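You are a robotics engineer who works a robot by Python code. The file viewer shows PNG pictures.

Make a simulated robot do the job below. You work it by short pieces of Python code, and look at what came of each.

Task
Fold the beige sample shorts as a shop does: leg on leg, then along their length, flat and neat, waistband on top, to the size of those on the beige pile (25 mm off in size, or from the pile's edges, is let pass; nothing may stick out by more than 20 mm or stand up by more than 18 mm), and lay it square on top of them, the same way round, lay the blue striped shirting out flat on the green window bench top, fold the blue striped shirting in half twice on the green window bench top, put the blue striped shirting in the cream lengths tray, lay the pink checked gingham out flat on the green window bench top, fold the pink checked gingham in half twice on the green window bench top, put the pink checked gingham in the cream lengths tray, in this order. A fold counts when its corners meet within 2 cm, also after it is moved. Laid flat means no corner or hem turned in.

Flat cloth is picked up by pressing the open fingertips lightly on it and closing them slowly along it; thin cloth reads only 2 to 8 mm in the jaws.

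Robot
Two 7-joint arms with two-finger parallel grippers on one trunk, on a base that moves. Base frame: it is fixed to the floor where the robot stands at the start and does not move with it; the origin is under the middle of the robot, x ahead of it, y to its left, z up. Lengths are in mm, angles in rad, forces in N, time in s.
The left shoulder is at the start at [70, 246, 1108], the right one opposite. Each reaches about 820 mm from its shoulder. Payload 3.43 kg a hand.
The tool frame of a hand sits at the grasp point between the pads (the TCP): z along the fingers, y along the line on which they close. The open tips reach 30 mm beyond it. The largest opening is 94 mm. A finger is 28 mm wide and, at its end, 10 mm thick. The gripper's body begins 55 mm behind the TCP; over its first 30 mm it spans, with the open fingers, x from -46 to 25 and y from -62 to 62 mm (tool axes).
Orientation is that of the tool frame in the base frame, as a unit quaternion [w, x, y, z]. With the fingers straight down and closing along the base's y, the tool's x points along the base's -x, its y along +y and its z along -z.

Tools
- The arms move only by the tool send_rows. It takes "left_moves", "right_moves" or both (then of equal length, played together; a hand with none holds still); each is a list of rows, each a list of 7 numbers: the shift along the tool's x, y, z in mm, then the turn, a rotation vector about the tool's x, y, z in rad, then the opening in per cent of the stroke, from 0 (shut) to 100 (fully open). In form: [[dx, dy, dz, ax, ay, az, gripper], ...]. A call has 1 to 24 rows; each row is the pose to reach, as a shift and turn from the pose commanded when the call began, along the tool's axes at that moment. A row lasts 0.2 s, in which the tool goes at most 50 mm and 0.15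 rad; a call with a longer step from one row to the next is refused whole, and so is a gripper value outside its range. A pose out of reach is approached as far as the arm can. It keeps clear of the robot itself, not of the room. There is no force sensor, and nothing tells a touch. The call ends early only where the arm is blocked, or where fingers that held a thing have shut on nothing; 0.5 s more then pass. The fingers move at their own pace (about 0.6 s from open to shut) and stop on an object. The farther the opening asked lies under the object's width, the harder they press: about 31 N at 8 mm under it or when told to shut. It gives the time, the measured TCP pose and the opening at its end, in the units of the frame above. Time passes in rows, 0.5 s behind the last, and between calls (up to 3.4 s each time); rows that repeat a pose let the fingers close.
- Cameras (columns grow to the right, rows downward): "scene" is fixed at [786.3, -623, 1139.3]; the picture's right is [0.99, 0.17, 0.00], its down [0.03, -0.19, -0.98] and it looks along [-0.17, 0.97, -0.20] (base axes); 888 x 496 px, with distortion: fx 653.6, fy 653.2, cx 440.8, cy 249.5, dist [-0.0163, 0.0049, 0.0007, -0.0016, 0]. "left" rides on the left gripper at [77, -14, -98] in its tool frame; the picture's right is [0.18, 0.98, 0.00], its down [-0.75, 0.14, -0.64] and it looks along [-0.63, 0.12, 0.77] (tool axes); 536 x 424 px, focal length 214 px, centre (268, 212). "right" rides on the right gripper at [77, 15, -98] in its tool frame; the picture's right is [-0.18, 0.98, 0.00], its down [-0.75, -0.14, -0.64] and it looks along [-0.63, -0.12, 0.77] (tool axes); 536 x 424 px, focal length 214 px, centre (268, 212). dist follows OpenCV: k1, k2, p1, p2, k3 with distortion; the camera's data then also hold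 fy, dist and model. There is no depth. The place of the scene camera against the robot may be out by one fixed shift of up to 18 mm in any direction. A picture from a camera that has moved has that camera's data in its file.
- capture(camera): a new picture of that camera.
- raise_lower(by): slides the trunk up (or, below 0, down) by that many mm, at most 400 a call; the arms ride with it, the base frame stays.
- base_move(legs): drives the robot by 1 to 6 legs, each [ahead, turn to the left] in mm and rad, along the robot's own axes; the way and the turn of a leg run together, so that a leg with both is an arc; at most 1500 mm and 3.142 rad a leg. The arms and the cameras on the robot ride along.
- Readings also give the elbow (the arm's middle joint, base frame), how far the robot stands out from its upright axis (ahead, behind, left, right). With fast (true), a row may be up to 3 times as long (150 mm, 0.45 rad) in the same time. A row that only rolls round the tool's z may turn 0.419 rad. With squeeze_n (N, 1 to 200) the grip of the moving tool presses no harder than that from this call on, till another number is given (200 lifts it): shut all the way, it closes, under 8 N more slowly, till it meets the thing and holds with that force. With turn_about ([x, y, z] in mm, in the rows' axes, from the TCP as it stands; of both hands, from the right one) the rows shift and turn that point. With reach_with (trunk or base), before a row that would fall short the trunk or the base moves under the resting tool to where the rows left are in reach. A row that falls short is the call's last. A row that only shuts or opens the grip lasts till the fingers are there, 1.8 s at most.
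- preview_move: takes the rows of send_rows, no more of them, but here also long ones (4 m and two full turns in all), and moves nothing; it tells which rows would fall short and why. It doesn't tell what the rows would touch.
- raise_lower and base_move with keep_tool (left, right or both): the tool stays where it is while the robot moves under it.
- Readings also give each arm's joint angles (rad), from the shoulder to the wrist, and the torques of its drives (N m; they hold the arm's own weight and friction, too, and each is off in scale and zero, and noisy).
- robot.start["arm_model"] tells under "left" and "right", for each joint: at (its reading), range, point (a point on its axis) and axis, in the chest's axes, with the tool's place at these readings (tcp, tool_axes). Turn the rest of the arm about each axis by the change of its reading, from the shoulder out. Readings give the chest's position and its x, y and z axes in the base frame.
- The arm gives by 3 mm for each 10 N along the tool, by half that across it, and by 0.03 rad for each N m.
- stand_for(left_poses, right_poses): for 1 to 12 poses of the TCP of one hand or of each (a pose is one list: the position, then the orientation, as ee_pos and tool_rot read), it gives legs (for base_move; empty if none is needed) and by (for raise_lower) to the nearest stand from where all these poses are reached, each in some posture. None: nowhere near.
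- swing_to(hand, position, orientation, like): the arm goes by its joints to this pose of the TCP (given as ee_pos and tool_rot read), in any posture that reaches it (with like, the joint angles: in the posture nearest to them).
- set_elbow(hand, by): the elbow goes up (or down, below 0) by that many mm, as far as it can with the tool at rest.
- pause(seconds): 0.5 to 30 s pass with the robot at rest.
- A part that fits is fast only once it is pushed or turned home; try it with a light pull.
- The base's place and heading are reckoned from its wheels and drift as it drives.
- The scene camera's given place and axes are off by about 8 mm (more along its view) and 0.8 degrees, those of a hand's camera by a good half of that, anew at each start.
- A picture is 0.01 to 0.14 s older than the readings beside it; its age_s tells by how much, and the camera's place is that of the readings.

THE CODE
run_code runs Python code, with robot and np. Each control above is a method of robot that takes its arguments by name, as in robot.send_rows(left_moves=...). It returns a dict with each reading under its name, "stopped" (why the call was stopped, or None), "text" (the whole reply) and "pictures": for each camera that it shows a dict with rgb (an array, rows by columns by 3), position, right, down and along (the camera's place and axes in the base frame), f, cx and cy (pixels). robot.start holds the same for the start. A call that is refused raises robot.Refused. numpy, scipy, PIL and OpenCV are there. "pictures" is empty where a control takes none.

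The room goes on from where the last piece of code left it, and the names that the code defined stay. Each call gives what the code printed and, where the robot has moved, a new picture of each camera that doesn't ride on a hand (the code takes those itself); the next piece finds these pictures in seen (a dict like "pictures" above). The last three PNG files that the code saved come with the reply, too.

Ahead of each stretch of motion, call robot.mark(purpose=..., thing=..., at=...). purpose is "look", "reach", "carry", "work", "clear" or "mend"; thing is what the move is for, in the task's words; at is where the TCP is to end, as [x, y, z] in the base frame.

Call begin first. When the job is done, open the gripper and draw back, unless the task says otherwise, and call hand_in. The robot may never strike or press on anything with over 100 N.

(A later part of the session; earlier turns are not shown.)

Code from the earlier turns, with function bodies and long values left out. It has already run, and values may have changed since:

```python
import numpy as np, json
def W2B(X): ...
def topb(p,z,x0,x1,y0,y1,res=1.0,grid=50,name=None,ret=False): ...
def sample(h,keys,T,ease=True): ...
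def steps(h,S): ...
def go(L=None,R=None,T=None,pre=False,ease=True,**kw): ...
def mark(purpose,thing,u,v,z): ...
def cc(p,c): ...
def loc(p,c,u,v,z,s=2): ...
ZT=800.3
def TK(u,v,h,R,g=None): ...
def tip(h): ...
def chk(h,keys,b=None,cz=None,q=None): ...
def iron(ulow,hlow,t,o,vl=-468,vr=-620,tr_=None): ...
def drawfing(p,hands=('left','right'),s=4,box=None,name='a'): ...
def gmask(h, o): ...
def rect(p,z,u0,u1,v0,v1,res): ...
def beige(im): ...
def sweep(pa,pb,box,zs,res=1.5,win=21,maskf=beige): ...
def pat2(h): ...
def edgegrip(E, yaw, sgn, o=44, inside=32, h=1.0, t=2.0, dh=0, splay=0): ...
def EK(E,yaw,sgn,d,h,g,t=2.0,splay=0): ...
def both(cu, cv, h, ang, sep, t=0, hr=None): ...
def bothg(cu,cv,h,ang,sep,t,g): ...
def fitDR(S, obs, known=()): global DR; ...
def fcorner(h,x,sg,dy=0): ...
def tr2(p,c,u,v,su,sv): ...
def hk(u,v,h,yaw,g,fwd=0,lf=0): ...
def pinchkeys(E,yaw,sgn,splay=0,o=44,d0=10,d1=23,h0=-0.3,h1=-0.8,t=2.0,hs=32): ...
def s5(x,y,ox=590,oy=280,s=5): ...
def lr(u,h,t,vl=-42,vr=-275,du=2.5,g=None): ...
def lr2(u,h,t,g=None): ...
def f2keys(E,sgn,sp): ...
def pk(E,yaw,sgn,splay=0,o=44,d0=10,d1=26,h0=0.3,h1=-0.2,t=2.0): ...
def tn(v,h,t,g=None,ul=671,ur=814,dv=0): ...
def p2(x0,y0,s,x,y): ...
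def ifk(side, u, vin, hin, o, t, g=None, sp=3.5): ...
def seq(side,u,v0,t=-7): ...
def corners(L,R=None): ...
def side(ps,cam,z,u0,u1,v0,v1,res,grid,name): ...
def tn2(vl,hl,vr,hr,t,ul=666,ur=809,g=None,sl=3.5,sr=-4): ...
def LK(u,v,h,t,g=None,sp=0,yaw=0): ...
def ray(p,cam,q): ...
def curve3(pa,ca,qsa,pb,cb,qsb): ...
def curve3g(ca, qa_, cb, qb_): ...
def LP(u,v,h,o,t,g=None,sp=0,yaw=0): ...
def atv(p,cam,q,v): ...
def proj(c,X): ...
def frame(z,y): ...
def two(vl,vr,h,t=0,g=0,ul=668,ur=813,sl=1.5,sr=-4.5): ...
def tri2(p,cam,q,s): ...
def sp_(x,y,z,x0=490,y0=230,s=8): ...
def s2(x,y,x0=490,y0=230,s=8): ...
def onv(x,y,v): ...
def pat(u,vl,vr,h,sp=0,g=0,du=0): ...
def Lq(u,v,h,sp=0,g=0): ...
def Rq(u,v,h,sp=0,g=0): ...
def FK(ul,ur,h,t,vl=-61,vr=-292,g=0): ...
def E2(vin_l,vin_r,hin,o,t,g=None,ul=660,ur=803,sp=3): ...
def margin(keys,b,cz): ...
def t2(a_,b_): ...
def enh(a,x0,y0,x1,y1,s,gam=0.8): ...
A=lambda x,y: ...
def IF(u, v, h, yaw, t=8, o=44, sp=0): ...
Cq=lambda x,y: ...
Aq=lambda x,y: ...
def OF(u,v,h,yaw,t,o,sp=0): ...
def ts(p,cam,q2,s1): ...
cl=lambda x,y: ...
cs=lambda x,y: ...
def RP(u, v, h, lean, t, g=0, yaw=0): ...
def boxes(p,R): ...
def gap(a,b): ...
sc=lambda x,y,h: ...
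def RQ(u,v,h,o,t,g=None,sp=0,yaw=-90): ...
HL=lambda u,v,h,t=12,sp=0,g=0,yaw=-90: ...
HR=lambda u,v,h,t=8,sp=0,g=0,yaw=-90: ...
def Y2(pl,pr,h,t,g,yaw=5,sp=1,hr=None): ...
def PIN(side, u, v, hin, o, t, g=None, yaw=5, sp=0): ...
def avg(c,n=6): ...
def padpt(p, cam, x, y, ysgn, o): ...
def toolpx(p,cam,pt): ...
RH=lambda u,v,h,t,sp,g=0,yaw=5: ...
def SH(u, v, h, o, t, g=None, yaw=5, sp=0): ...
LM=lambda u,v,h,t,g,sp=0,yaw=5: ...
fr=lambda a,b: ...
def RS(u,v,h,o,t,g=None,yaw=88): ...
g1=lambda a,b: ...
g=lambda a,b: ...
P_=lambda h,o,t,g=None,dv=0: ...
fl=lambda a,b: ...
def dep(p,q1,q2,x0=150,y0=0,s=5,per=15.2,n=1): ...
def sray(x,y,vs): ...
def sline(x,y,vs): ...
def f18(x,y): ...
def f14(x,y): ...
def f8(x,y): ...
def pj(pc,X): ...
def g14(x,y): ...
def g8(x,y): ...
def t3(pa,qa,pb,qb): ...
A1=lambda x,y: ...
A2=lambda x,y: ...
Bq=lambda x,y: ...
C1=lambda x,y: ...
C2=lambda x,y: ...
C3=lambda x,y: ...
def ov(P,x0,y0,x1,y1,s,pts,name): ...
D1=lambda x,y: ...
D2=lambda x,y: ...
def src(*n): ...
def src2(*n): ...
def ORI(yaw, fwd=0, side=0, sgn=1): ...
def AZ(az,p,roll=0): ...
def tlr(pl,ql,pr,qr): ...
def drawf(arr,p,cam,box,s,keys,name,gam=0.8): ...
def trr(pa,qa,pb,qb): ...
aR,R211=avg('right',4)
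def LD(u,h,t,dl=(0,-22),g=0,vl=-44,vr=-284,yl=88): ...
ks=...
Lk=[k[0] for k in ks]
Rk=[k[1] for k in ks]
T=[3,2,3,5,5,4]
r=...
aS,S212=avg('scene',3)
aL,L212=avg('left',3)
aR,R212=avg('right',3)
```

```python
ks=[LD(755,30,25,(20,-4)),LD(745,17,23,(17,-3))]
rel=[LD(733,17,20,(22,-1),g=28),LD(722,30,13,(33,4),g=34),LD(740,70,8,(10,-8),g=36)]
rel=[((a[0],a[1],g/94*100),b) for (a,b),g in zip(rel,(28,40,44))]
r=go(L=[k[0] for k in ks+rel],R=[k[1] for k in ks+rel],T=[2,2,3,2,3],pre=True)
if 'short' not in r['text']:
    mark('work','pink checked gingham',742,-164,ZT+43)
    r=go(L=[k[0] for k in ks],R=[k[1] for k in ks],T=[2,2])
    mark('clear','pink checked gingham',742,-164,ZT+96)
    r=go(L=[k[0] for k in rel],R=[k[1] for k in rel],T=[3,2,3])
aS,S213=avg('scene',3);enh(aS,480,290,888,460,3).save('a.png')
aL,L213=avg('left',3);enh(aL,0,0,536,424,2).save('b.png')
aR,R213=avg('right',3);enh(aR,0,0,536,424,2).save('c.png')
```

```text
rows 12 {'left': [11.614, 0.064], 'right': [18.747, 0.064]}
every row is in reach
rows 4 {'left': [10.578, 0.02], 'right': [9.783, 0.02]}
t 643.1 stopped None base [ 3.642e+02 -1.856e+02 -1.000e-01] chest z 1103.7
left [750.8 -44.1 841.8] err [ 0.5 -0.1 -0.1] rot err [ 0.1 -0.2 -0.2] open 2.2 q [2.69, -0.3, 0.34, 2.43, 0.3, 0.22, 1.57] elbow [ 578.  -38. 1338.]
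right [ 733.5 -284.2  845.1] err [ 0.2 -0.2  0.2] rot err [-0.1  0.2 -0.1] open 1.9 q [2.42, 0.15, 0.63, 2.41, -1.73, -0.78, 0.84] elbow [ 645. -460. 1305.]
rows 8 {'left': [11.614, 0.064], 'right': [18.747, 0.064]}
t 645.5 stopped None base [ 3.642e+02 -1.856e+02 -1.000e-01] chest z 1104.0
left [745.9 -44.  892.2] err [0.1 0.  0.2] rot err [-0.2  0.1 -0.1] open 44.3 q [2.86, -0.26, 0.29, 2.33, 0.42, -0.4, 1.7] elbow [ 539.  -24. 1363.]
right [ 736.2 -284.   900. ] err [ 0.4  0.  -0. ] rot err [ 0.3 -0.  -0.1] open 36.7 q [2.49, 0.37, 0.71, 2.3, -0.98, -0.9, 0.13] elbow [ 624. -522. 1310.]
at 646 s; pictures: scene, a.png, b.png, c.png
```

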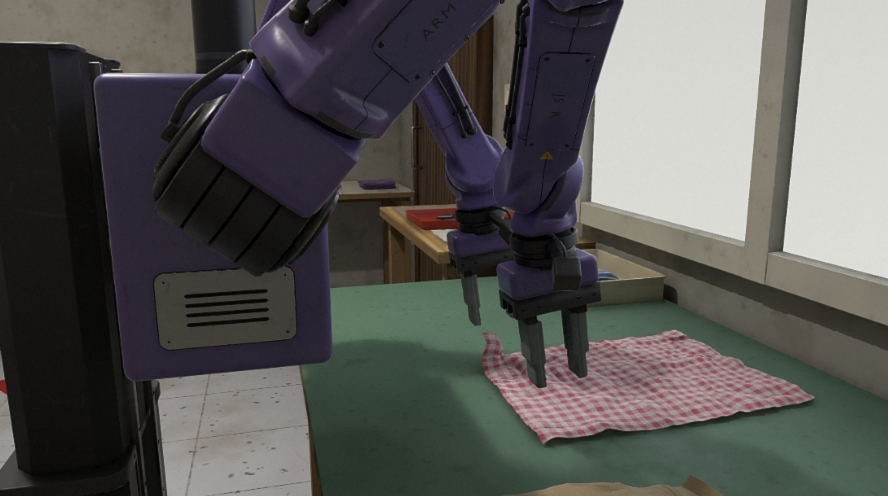

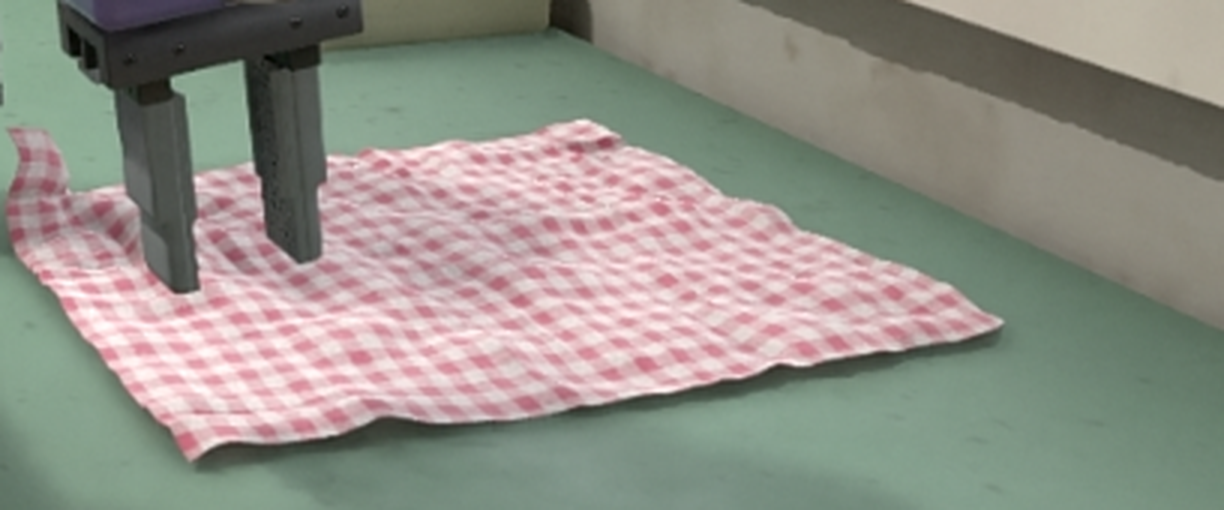

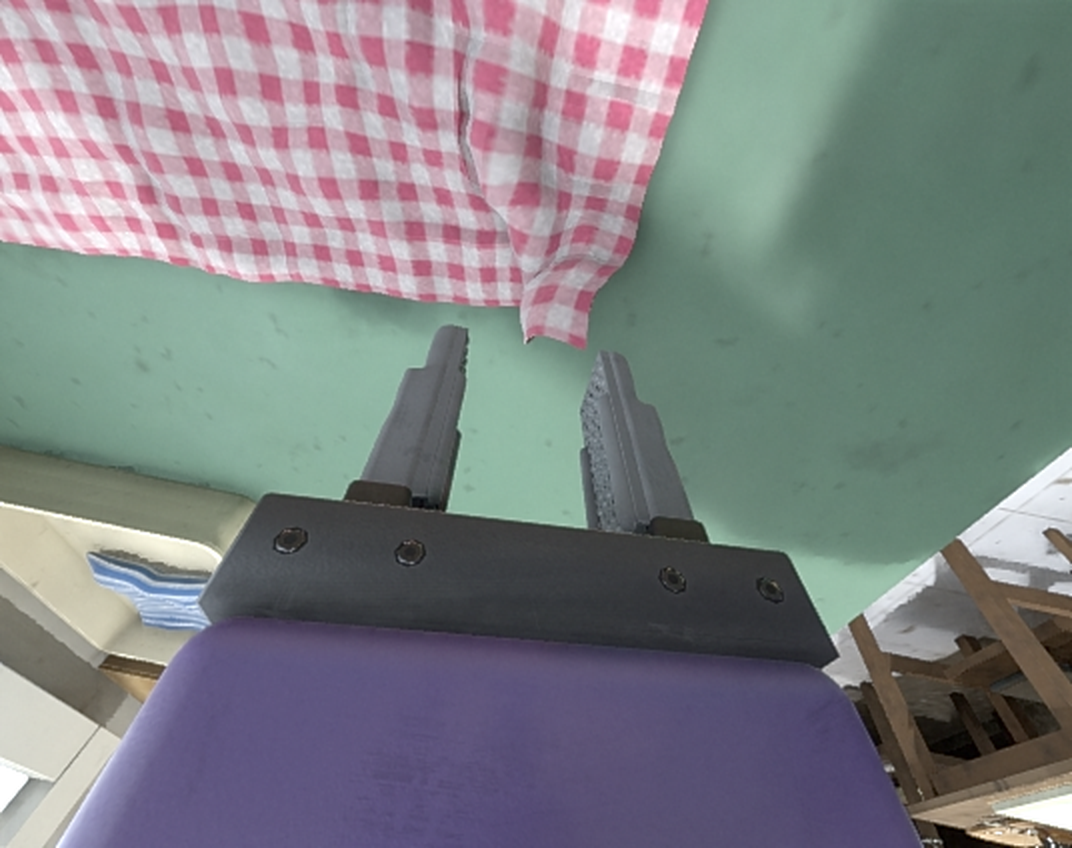

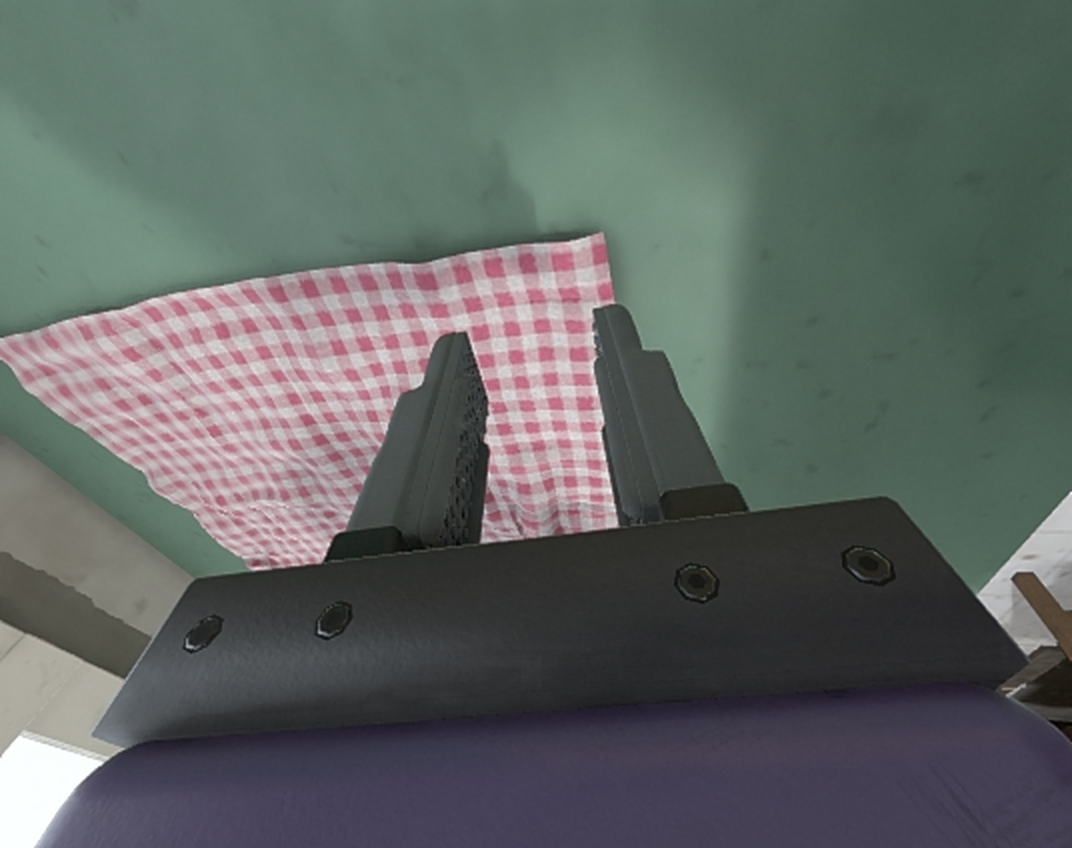

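```python
aS,S213=avg('scene',8);enh(aS,465,315,555,400,11).save('a.png')
aL,L213=avg('left',6);enh(aL,200,20,360,190,6).save('b.png')
print('NL',ts(L213,'left',(585,348),(480+10/3,290+129/3)),'edge pt',ts(L213,'left',(527,342),(480+47/3,290+131/3)),'hem bend',ts(L213,'left',(630,255),(480+14/3,290+250/3)))
print('NR',loc(R213,'right',604,233,ZT+2),'FR',loc(R213,'right',0,342,ZT+3))
topb(cc(L213,'left'),ZT+2,680,900,-160,20,res=0.25,grid=20,name='c')
```

```text
NL (array([731.3, -51.3,  46.7]), [0.0, 0.0]) edge pt (array([753.1, -45.7,  41.7]), [0.9, 0.9]) hem bend (array([722.2, -74.9,  -3.5]), [3.8, 3.8])
NR [ 719.5 -296.5  802.3] FR [1079.3 -286.   803.3]
at 646 s; pictures: a.png, b.png, c.png
```

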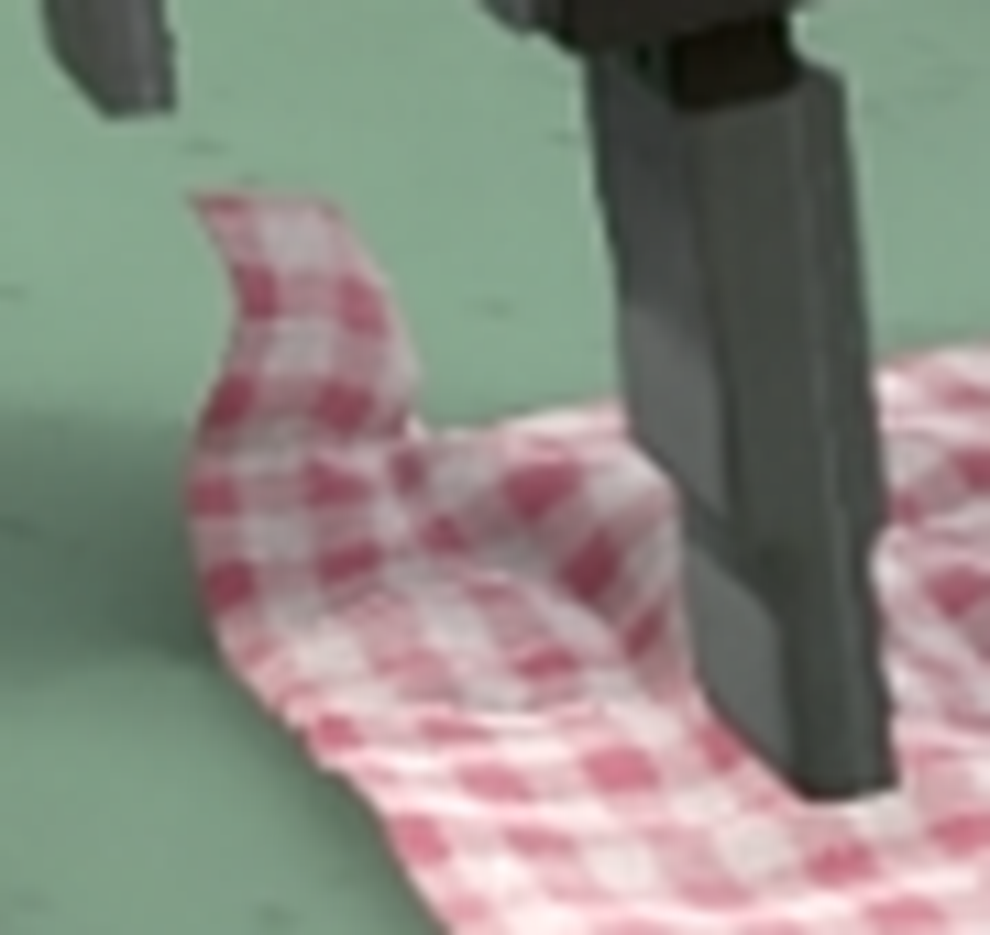

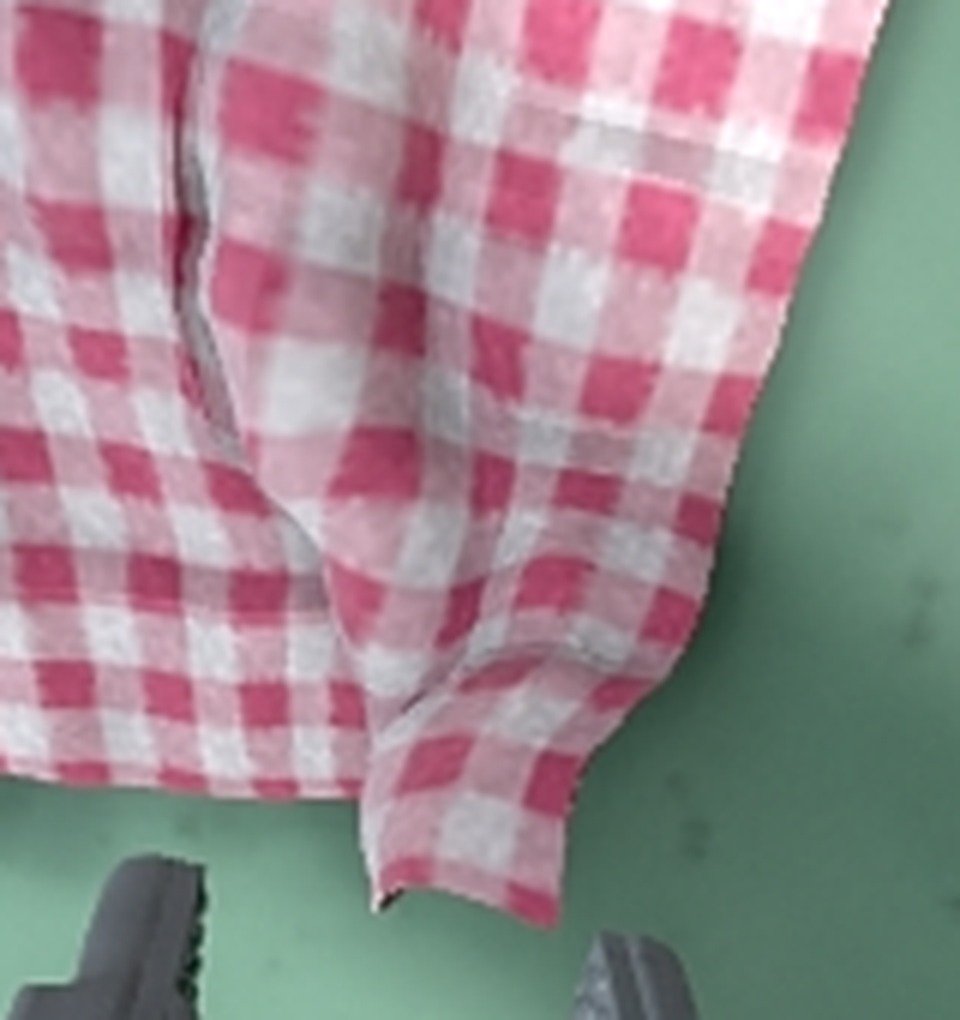

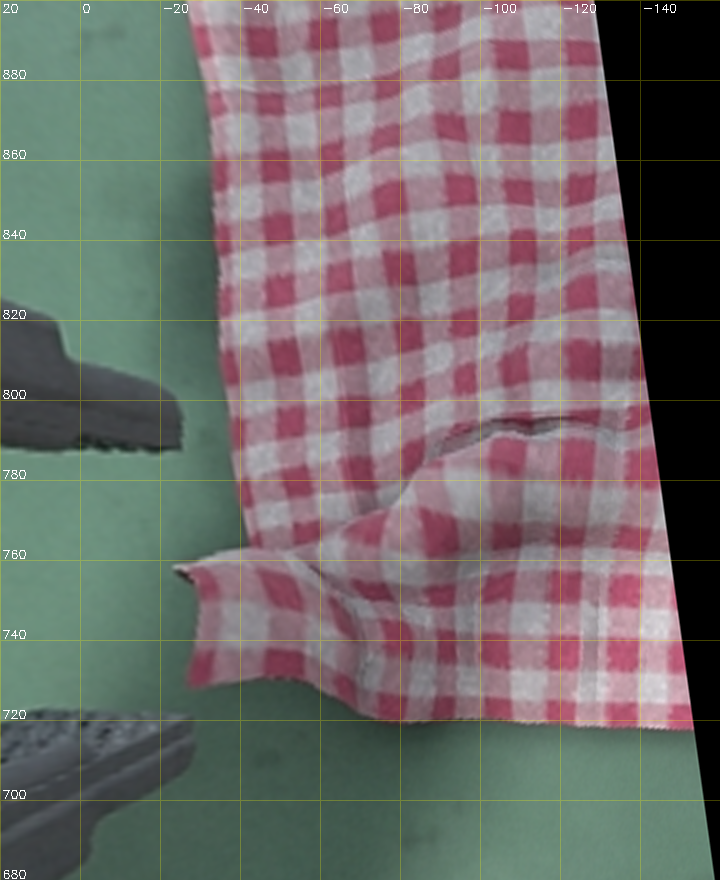

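```python
for nm,ql,qs in [('tab mid hem',(575,780),(255,290)),('tab low hem',(620,695),(228,403)),('tab base hem',(680,615),(210,497)),('inner1',(435,765),(360,300)),('inner2',(495,672),(345,405)),('ridge',(380,460),(540,485))]:
    print(nm,ts(L213,'left',p2(200,20,6,*ql),(465+qs[0]/11,315+qs[1]/11)))
ks=[LM(738,-50,64,0,34,0,40),LM(731,-52,52,-6,32,0,3),LM(730,-53,31,-8,30,0,0),LM(730,-53,31,-8,0,0,0),LM(719,-48,22,-25,0,0,0),LM(710,-43,11,-40,0,0,0)]
chk('left',ks)
print(LM(0,0,0,-40,0,0,0)[1][:,2])
drawf(aL,L213,'left',(200,20,360,230),5,[ks[2]],'b.png')
```

```text
tab mid hem (array([733.2, -67.4,  39.5]), [0.3, 0.3])
tab low hem (array([728.4, -73.9,  26.7]), [0.7, 0.7])
tab base hem (array([723. , -82.4,  17.7]), [0.4, 0.4])
inner1 (array([749.7, -63.5,  35. ]), [0.6, 0.6])
inner2 (array([744.7, -73. ,  24.5]), [0.7, 0.7])
ridge (array([763.5, -93.6,  19.4]), [0.6, 0.6])
left [738. -50. 894.] q [ 2.78 -0.11  0.33  2.26  0.11 -0.59  1.23] err 0.0 elbow [ 562.   19. 1362.]
left [731. -49. 882.] q [ 2.69  0.11  0.34  2.3  -0.22 -0.5   0.76] err 0.0 elbow [ 585.   83. 1352.]
left [730. -49. 861.] q [ 2.62  0.13  0.32  2.3  -0.29 -0.42  0.69] err 0.0 elbow [ 603.   90. 1339.]
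left [730. -49. 861.] q [ 2.62  0.13  0.32  2.3  -0.29 -0.42  0.69] err 0.0 elbow [ 603.   90. 1339.]
left [719. -35. 849.] q [ 2.53  0.54  0.22  2.36 -0.41 -0.33  0.45] err 0.0 elbow [ 602.  204. 1293.]
left [710. -24. 834.] q [ 2.42  0.95  0.17  2.33 -0.45 -0.41  0.21] err 0.0 elbow [ 569.  294. 1214.]
[ 0.         -0.64278761 -0.76604444]
at 646 s; pictures: b.png
```

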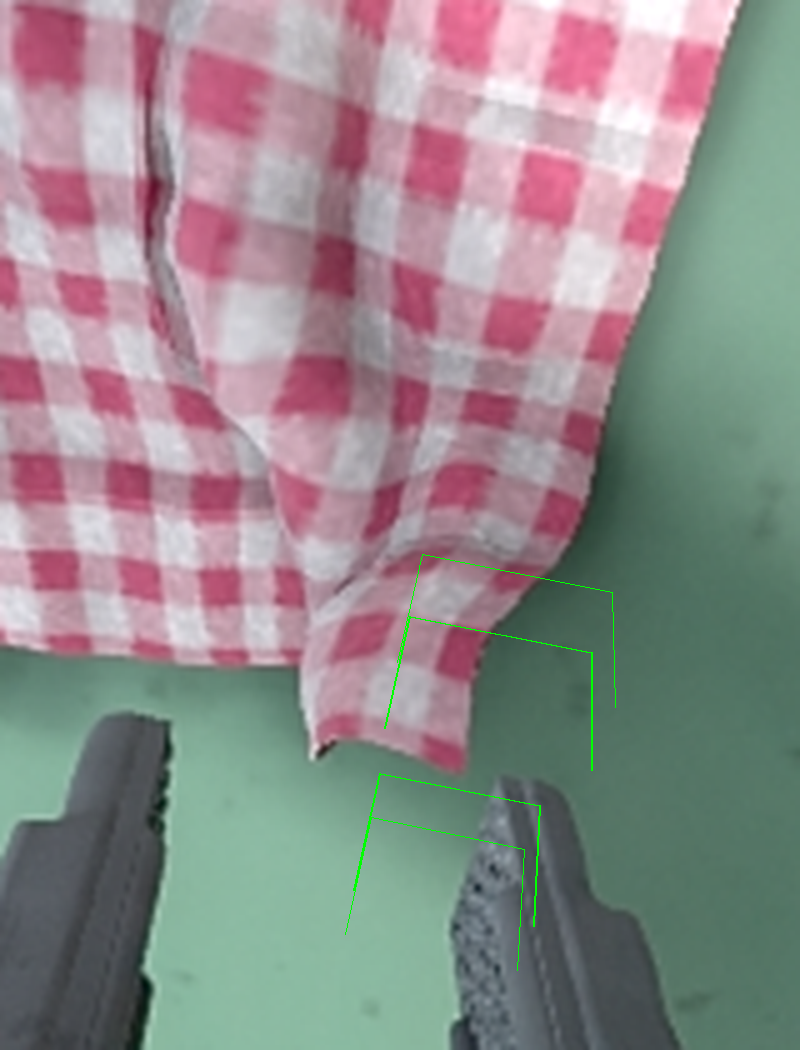

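```python
ks=[TK(738,-36,68,ORI(42,4,-22),34),LM(729,-46,59,-48,30,0,0),LM(728,-66,38,-48,28,0,0),LM(728,-66,38,-48,0,0,0),LM(728,-66,38,-48,0,0,0)]
T=[7,7,3,3,1]
r=go(L=ks,T=T,pre=True)
if 'short' not in r['text']:
    mark('mend','pink checked gingham',728,-44,ZT+58)
    r=go(L=ks,T=T)
aS,S214=avg('scene',4);enh(aS,445,300,555,400,9).save('a.png')
aL,L214=avg('left',4);enh(aL,140,60,380,260,4).save('b.png')
```

```text
rows 21 {'left': [13.369, 0.156]}
every row is in reach
rows 21 {'left': [13.369, 0.156]}
Traceback (most recent call last):
  File "code419", line 6, in <module>
    r=go(L=ks,T=T)
  File "code8", line 47, in go
    return play(SS,pre,**kw)
  File "code8", line 37, in play
    r=robot.send_rows(**{h+'_moves':torows(h,S[i:i+m]) for h,S in SS.items()},**kw)
Refused: row 9 steps farther than a row can; nothing moved
at 646 s; pictures: scene
```

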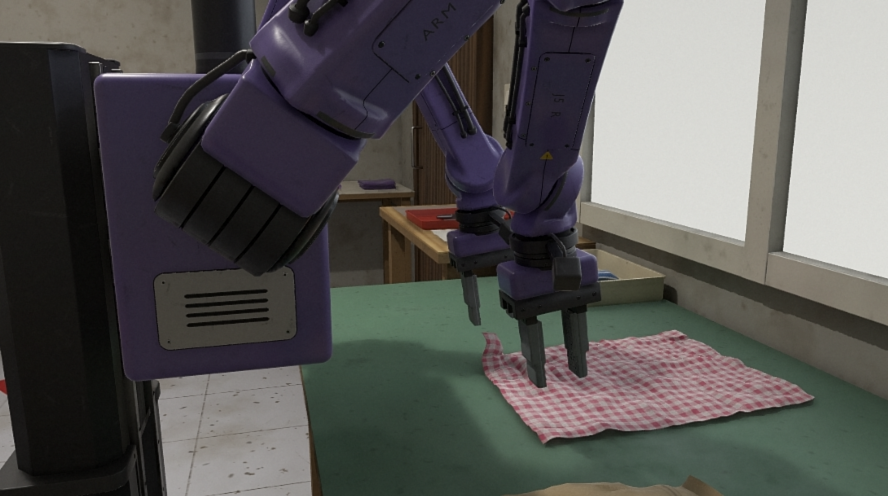

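```python
def run(L=None,R=None,T=None,mk=None,ease=True,**kw):
    for h,k in(('left',L),('right',R)):
        if k:
            s=steps(h,sample(h,k,T,ease))
            if s[1]>0.149 or s[0]>49: print('too fast',h,s);return None
    r=go(L=L,R=R,T=T,pre=True,ease=ease)
    if 'short' in r['text']: return None
    if mk:
        P=np.mean([k[-1][0] for k in(L,R) if k],0);mark(mk,'pink checked gingham',*P)
    return go(L=L,R=R,T=T,ease=ease,**kw)
r=run(L=ks,T=[8,8,3,3,1],mk='mend')
aS,S214=avg('scene',4);enh(aS,445,300,555,400,9).save('a.png')
aL,L214=avg('left',4);enh(aL,140,60,380,260,4).save('b.png')
```

```text
rows 23 {'left': [13.416, 0.137]}
every row is in reach
rows 23 {'left': [13.416, 0.137]}
t 651.6 stopped None base [ 3.642e+02 -1.856e+02 -1.000e-01] chest z 1104.1
left [728.  -44.1 858.1] err [ 0.  -0.4 -0.3] rot err [ 0.1 -0.2  0.2] open 0.0 q [2.34, 1.06, 0.31, 2.27, -0.34, -0.51, 0.15] elbow [ 559.  306. 1187.]
right [ 736.1 -283.9  899.9] err [ 0.3  0.1 -0.1] rot err [ 0.3 -0.  -0.1] open 36.7 q [2.49, 0.37, 0.71, 2.3, -0.99, -0.9, 0.13] elbow [ 624. -522. 1310.]
at 652 s; pictures: scene, a.png, b.png
```

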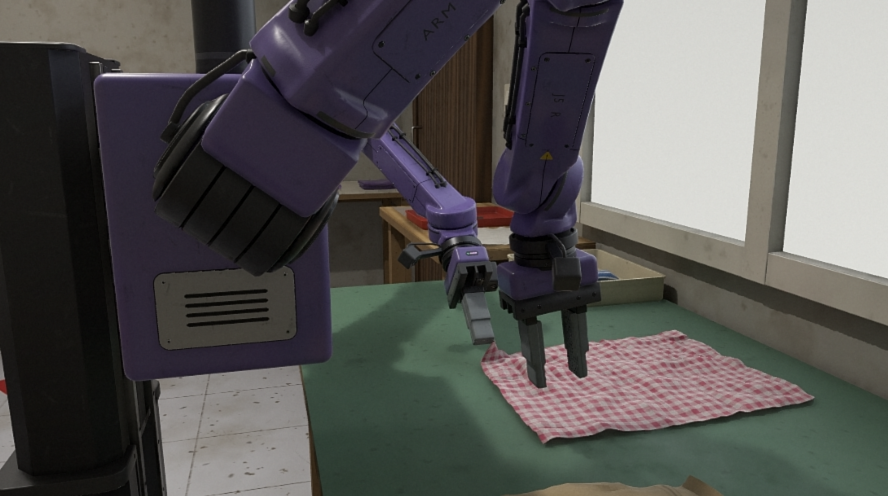

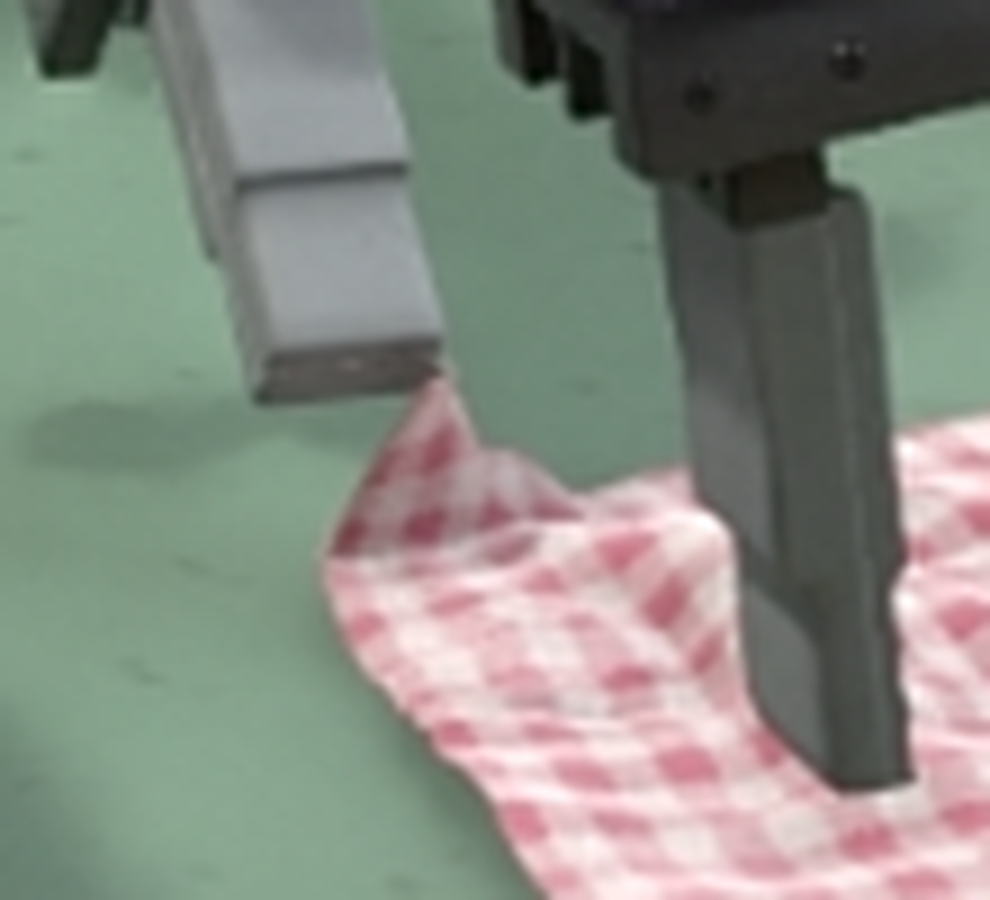

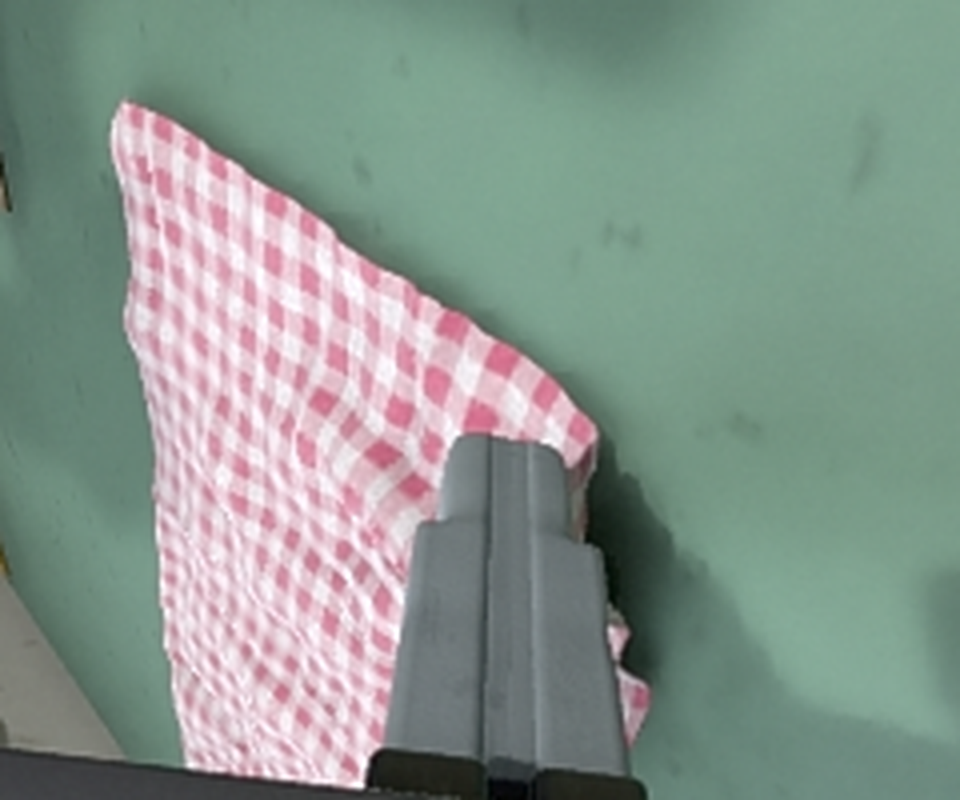

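```python
r=run(L=[LM(722,-38,64,-40,24,0,0)],T=[4],mk='mend')
aS,S215=avg('scene',4);enh(aS,455,310,545,395,11).save('a.png')
aL,L215=avg('left',4);enh(aL,180,60,380,280,4).save('b.png')
aR,R215=avg('right',4);enh(aR,180,200,360,300,5).save('c.png')
```

```text
rows 4 {'left': [11.725, 0.042]}
every row is in reach
rows 4 {'left': [11.725, 0.042]}
t 652.9 stopped None base [ 3.642e+02 -1.856e+02 -1.000e-01] chest z 1103.6
left [722.2 -19.  887.1] err [ 0.2 -0.3 -0.2] rot err [-0.3 -0.1  0.2] open 24.0 q [2.65, 0.99, 0.12, 2.34, -0.38, -0.6, 0.33] elbow [ 534.  298. 1233.]
right [ 736.1 -284.   899.9] err [ 0.2 -0.  -0.1] rot err [ 0.3 -0.  -0.1] open 36.7 q [2.49, 0.37, 0.71, 2.3, -0.98, -0.9, 0.13] elbow [ 624. -522. 1310.]
at 653 s; pictures: scene, a.png, b.png, c.png
```

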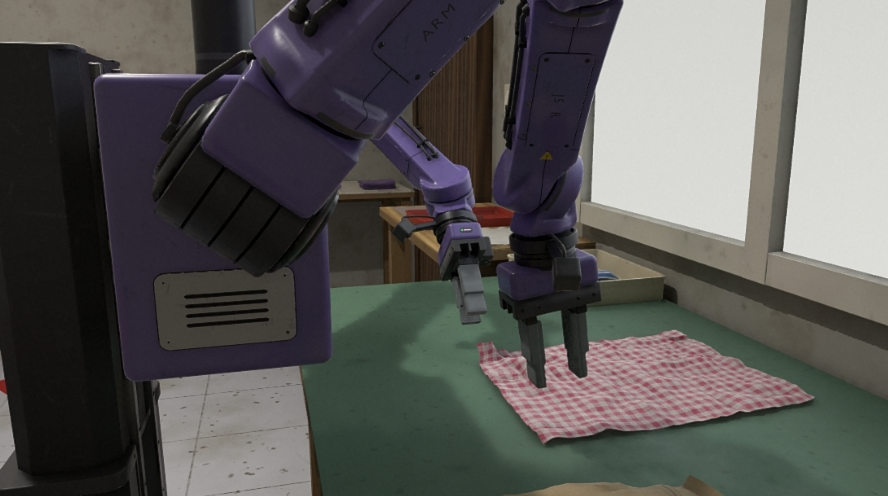

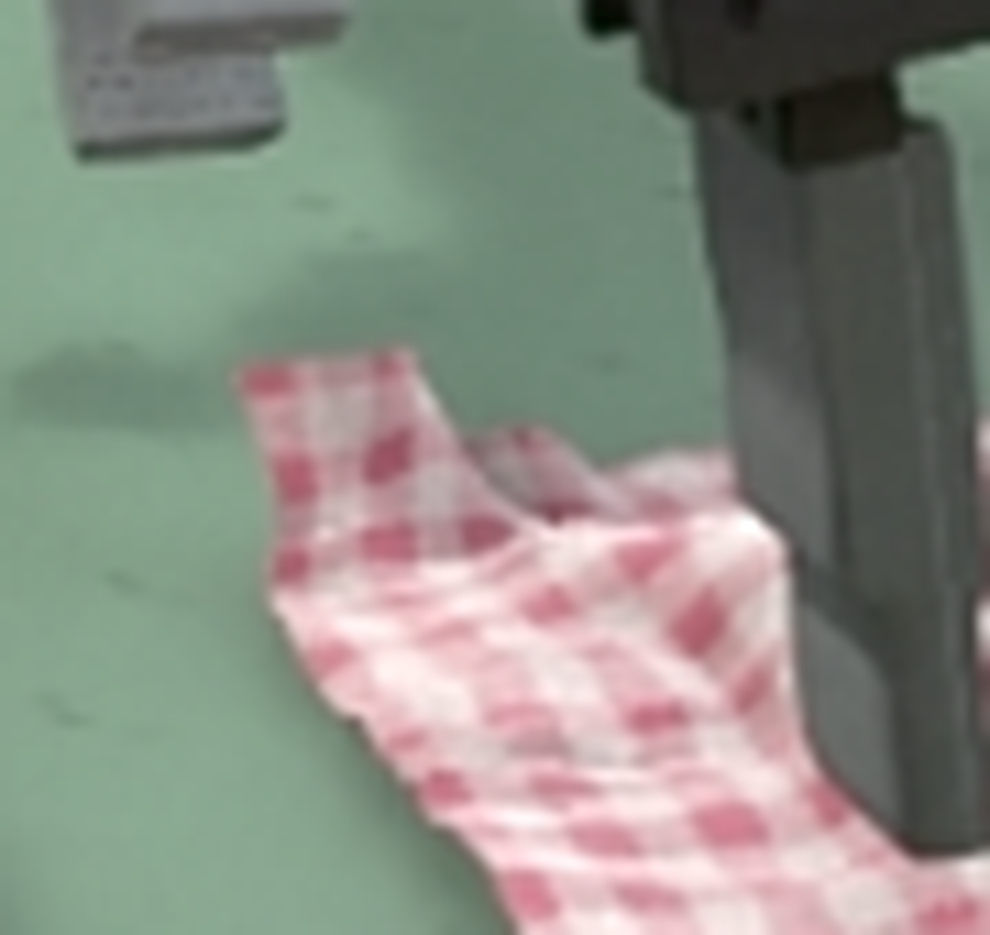

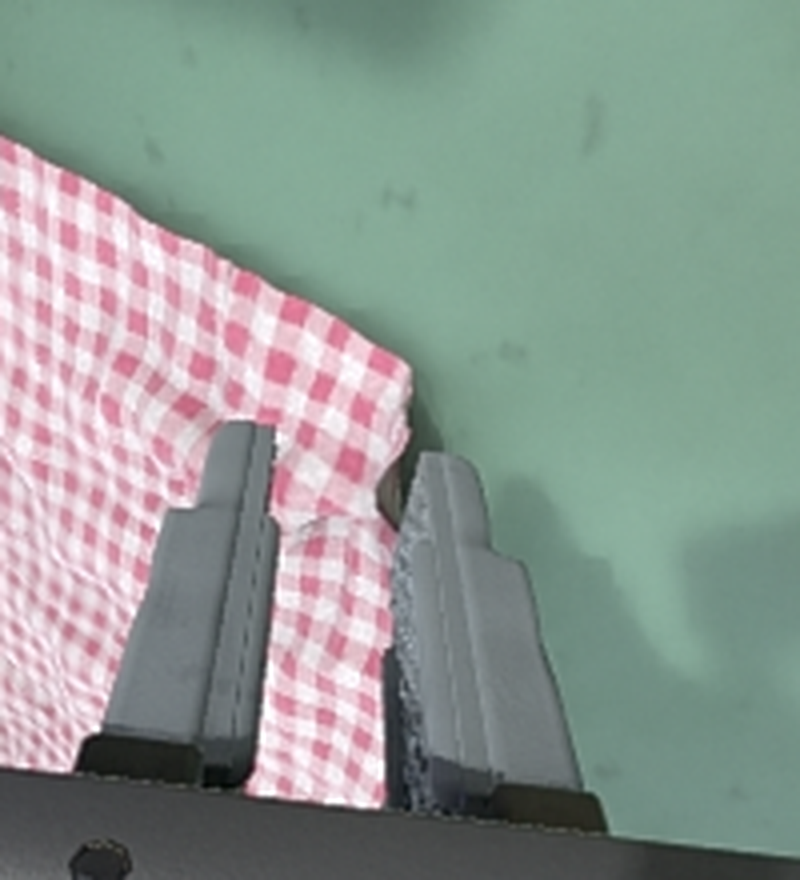

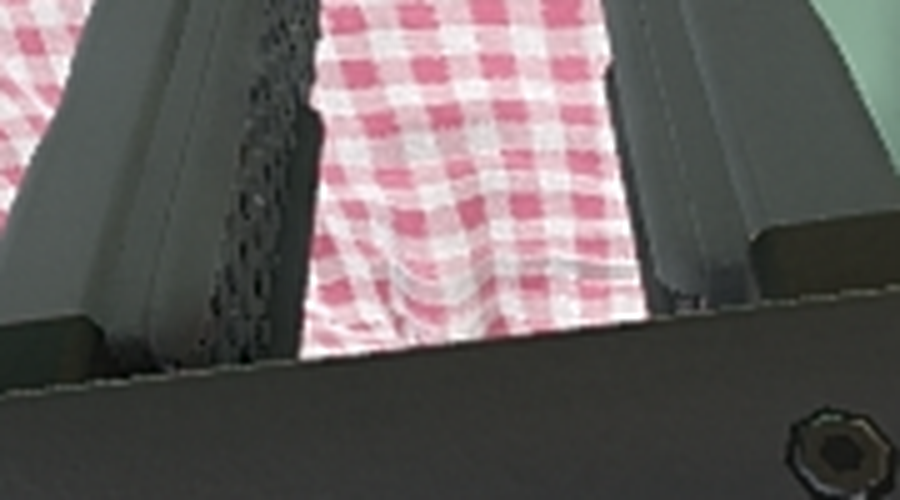

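```python
aL,L215=avg('left',8);enh(aL,250,135,305,205,14).save('b.png')
S_=lambda x,y:(455+x/11,310+y/11)
for nm,ql,qs in [('corner',(408,400),(237,370)),('corner b',(410,372),(237,370)),('base',(405,370),(275,595)),('edge pt',(378,495),(412,352)),('edge pt b',(400,455),(412,352))]:
    print(nm,ts(L215,'left',p2(180,60,4,*ql),S_(*qs)))
print(sline(*S_(237,370),[-60,-50,-40]),sline(*S_(412,352),[-60,-50,-40]),sline(*S_(275,595),[-80,-70,-60]),sline(*S_(530,425),[-45,-35]))
print((W2B(cc(L215,'left')['position'])-[0,0,ZT]).round())
```

```text
corner (array([718.7, -51.7,  30.4]), [2.9, 2.9])
corner b (array([715.6, -53.9,  30.1]), [5.4, 5.4])
base (array([721.6, -67.7,   6.7]), [0.2, 0.2])
edge pt (array([742.6, -53. ,  30.9]), [2.6, 2.6])
edge pt b (array([738.1, -53.5,  28.4]), [7.7, 7.7])
[[719.0, -60.0, 35.0], [722.0, -50.0, 31.0], [725.0, -40.0, 27.0]] [[742.0, -60.0, 35.0], [746.0, -50.0, 31.0], [749.0, -40.0, 28.0]] [[717.0, -80.0, 12.0], [721.0, -70.0, 8.0], [724.0, -60.0, 3.0]] [[764.0, -45.0, 18.0], [768.0, -35.0, 14.0]]
[637.  35. 172.]
at 653 s; pictures: b.png
```

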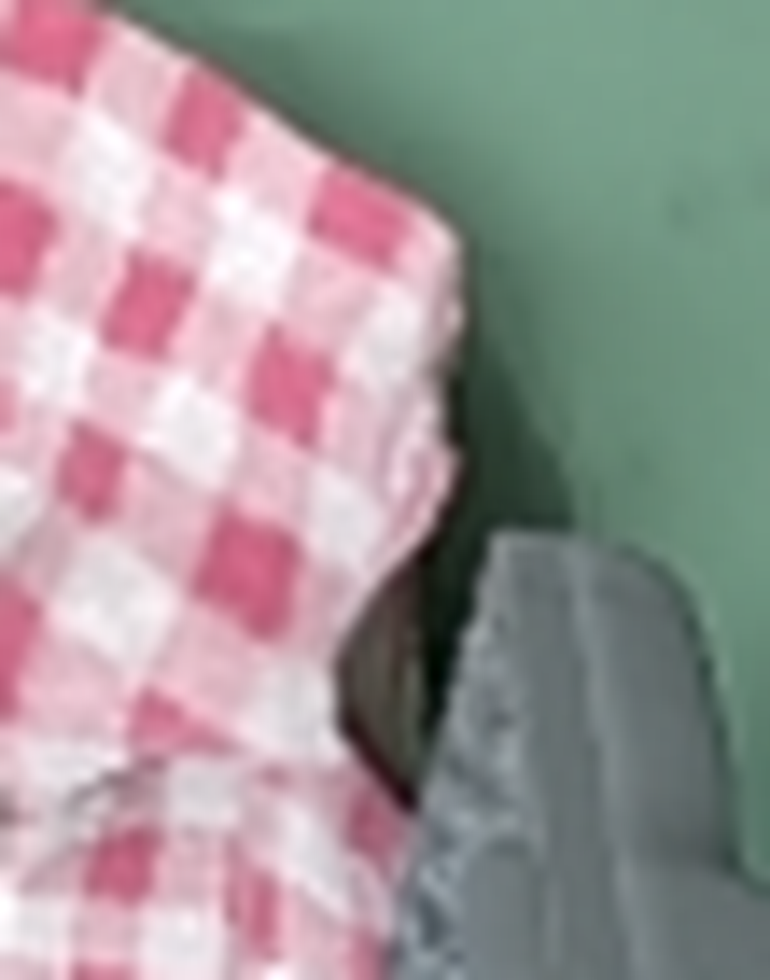

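```python
r=run(L=[LM(720,-39,45,-38,24,0,0),LM(720,-59.5,18,-38,24,0,0)],T=[2,3],mk='mend')
aS,S216=avg('scene',4);enh(aS,455,310,545,395,11).save('a.png')
aL,L216=avg('left',4);enh(aL,220,120,320,220,9).save('b.png')
```

```text
rows 5 {'left': [13.538, 0.02]}
every row is in reach
rows 5 {'left': [13.538, 0.02]}
t 654.4 stopped None base [ 3.642e+02 -1.856e+02 -1.000e-01] chest z 1103.6
left [719.9 -41.9 842.2] err [-0.1 -0.9  0.3] rot err [-0.1 -0.1  0.1] open 24.0 q [2.4, 0.87, 0.25, 2.31, -0.45, -0.39, 0.29] elbow [ 583.  273. 1227.]
right [ 736.1 -283.9  899.9] err [ 0.3  0.1 -0.1] rot err [ 0.3 -0.  -0.1] open 36.7 q [2.49, 0.37, 0.71, 2.3, -0.98, -0.9, 0.13] elbow [ 624. -522. 1310.]
at 654 s; pictures: scene, a.png, b.png
```

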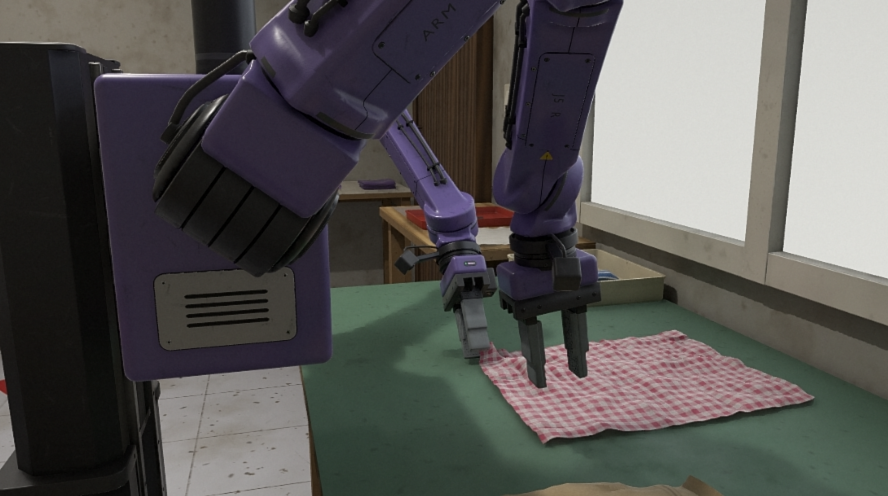

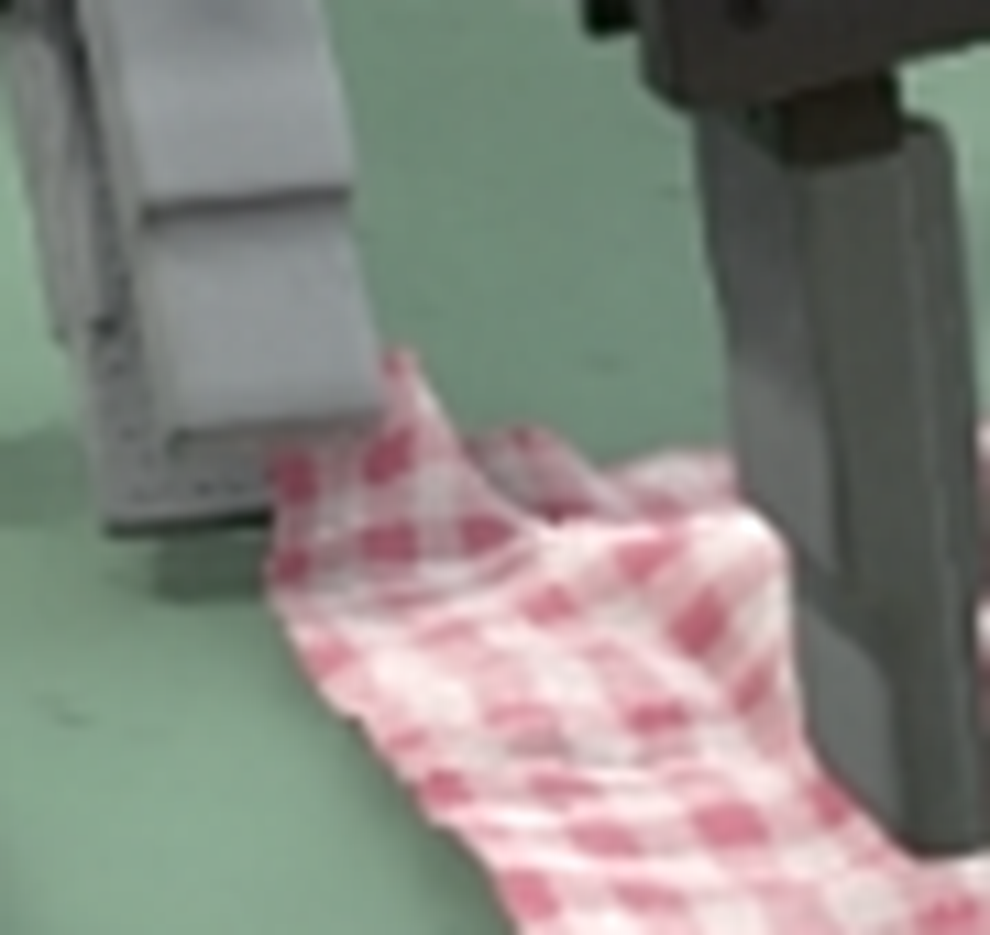

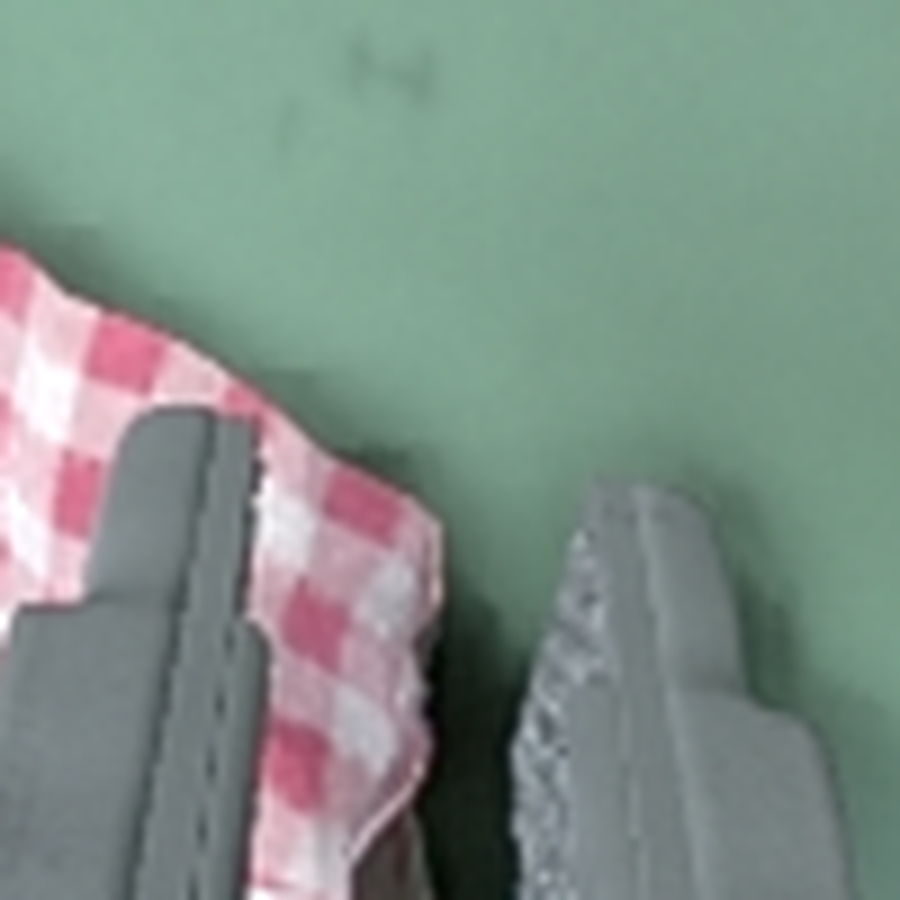

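```python
r=run(L=[LM(720,-59.5,18,-38,0,0,0),LM(720,-59.5,18,-38,0,0,0),LM(712,-52,14,-46,0,0,0),LM(705,-45,11,-52,0,0,0)],T=[3,2,2,3],mk='mend')
aS,S217=avg('scene',4);enh(aS,445,310,555,400,9).save('a.png')
aL,L217=avg('left',4);enh(aL,140,60,380,260,4).save('b.png')
```

```text
rows 10 {'left': [8.835, 0.082]}
every row is in reach
rows 10 {'left': [8.835, 0.082]}
t 657.5 stopped None base [ 3.642e+02 -1.856e+02 -1.000e-01] chest z 1103.6
left [705.2 -21.4 829.5] err [ 0.2 -0.  -0.3] rot err [-0.  -0.1  0.3] open 1.9 q [2.28, 1.25, 0.25, 2.26, -0.41, -0.58, 0.06] elbow [ 523.  330. 1145.]
right [ 736.1 -283.7  899.9] err [ 0.3  0.3 -0.1] rot err [ 0.3 -0.  -0.1] open 36.7 q [2.49, 0.37, 0.71, 2.3, -0.98, -0.9, 0.13] elbow [ 624. -522. 1310.]
at 657 s; pictures: scene, a.png, b.png
```

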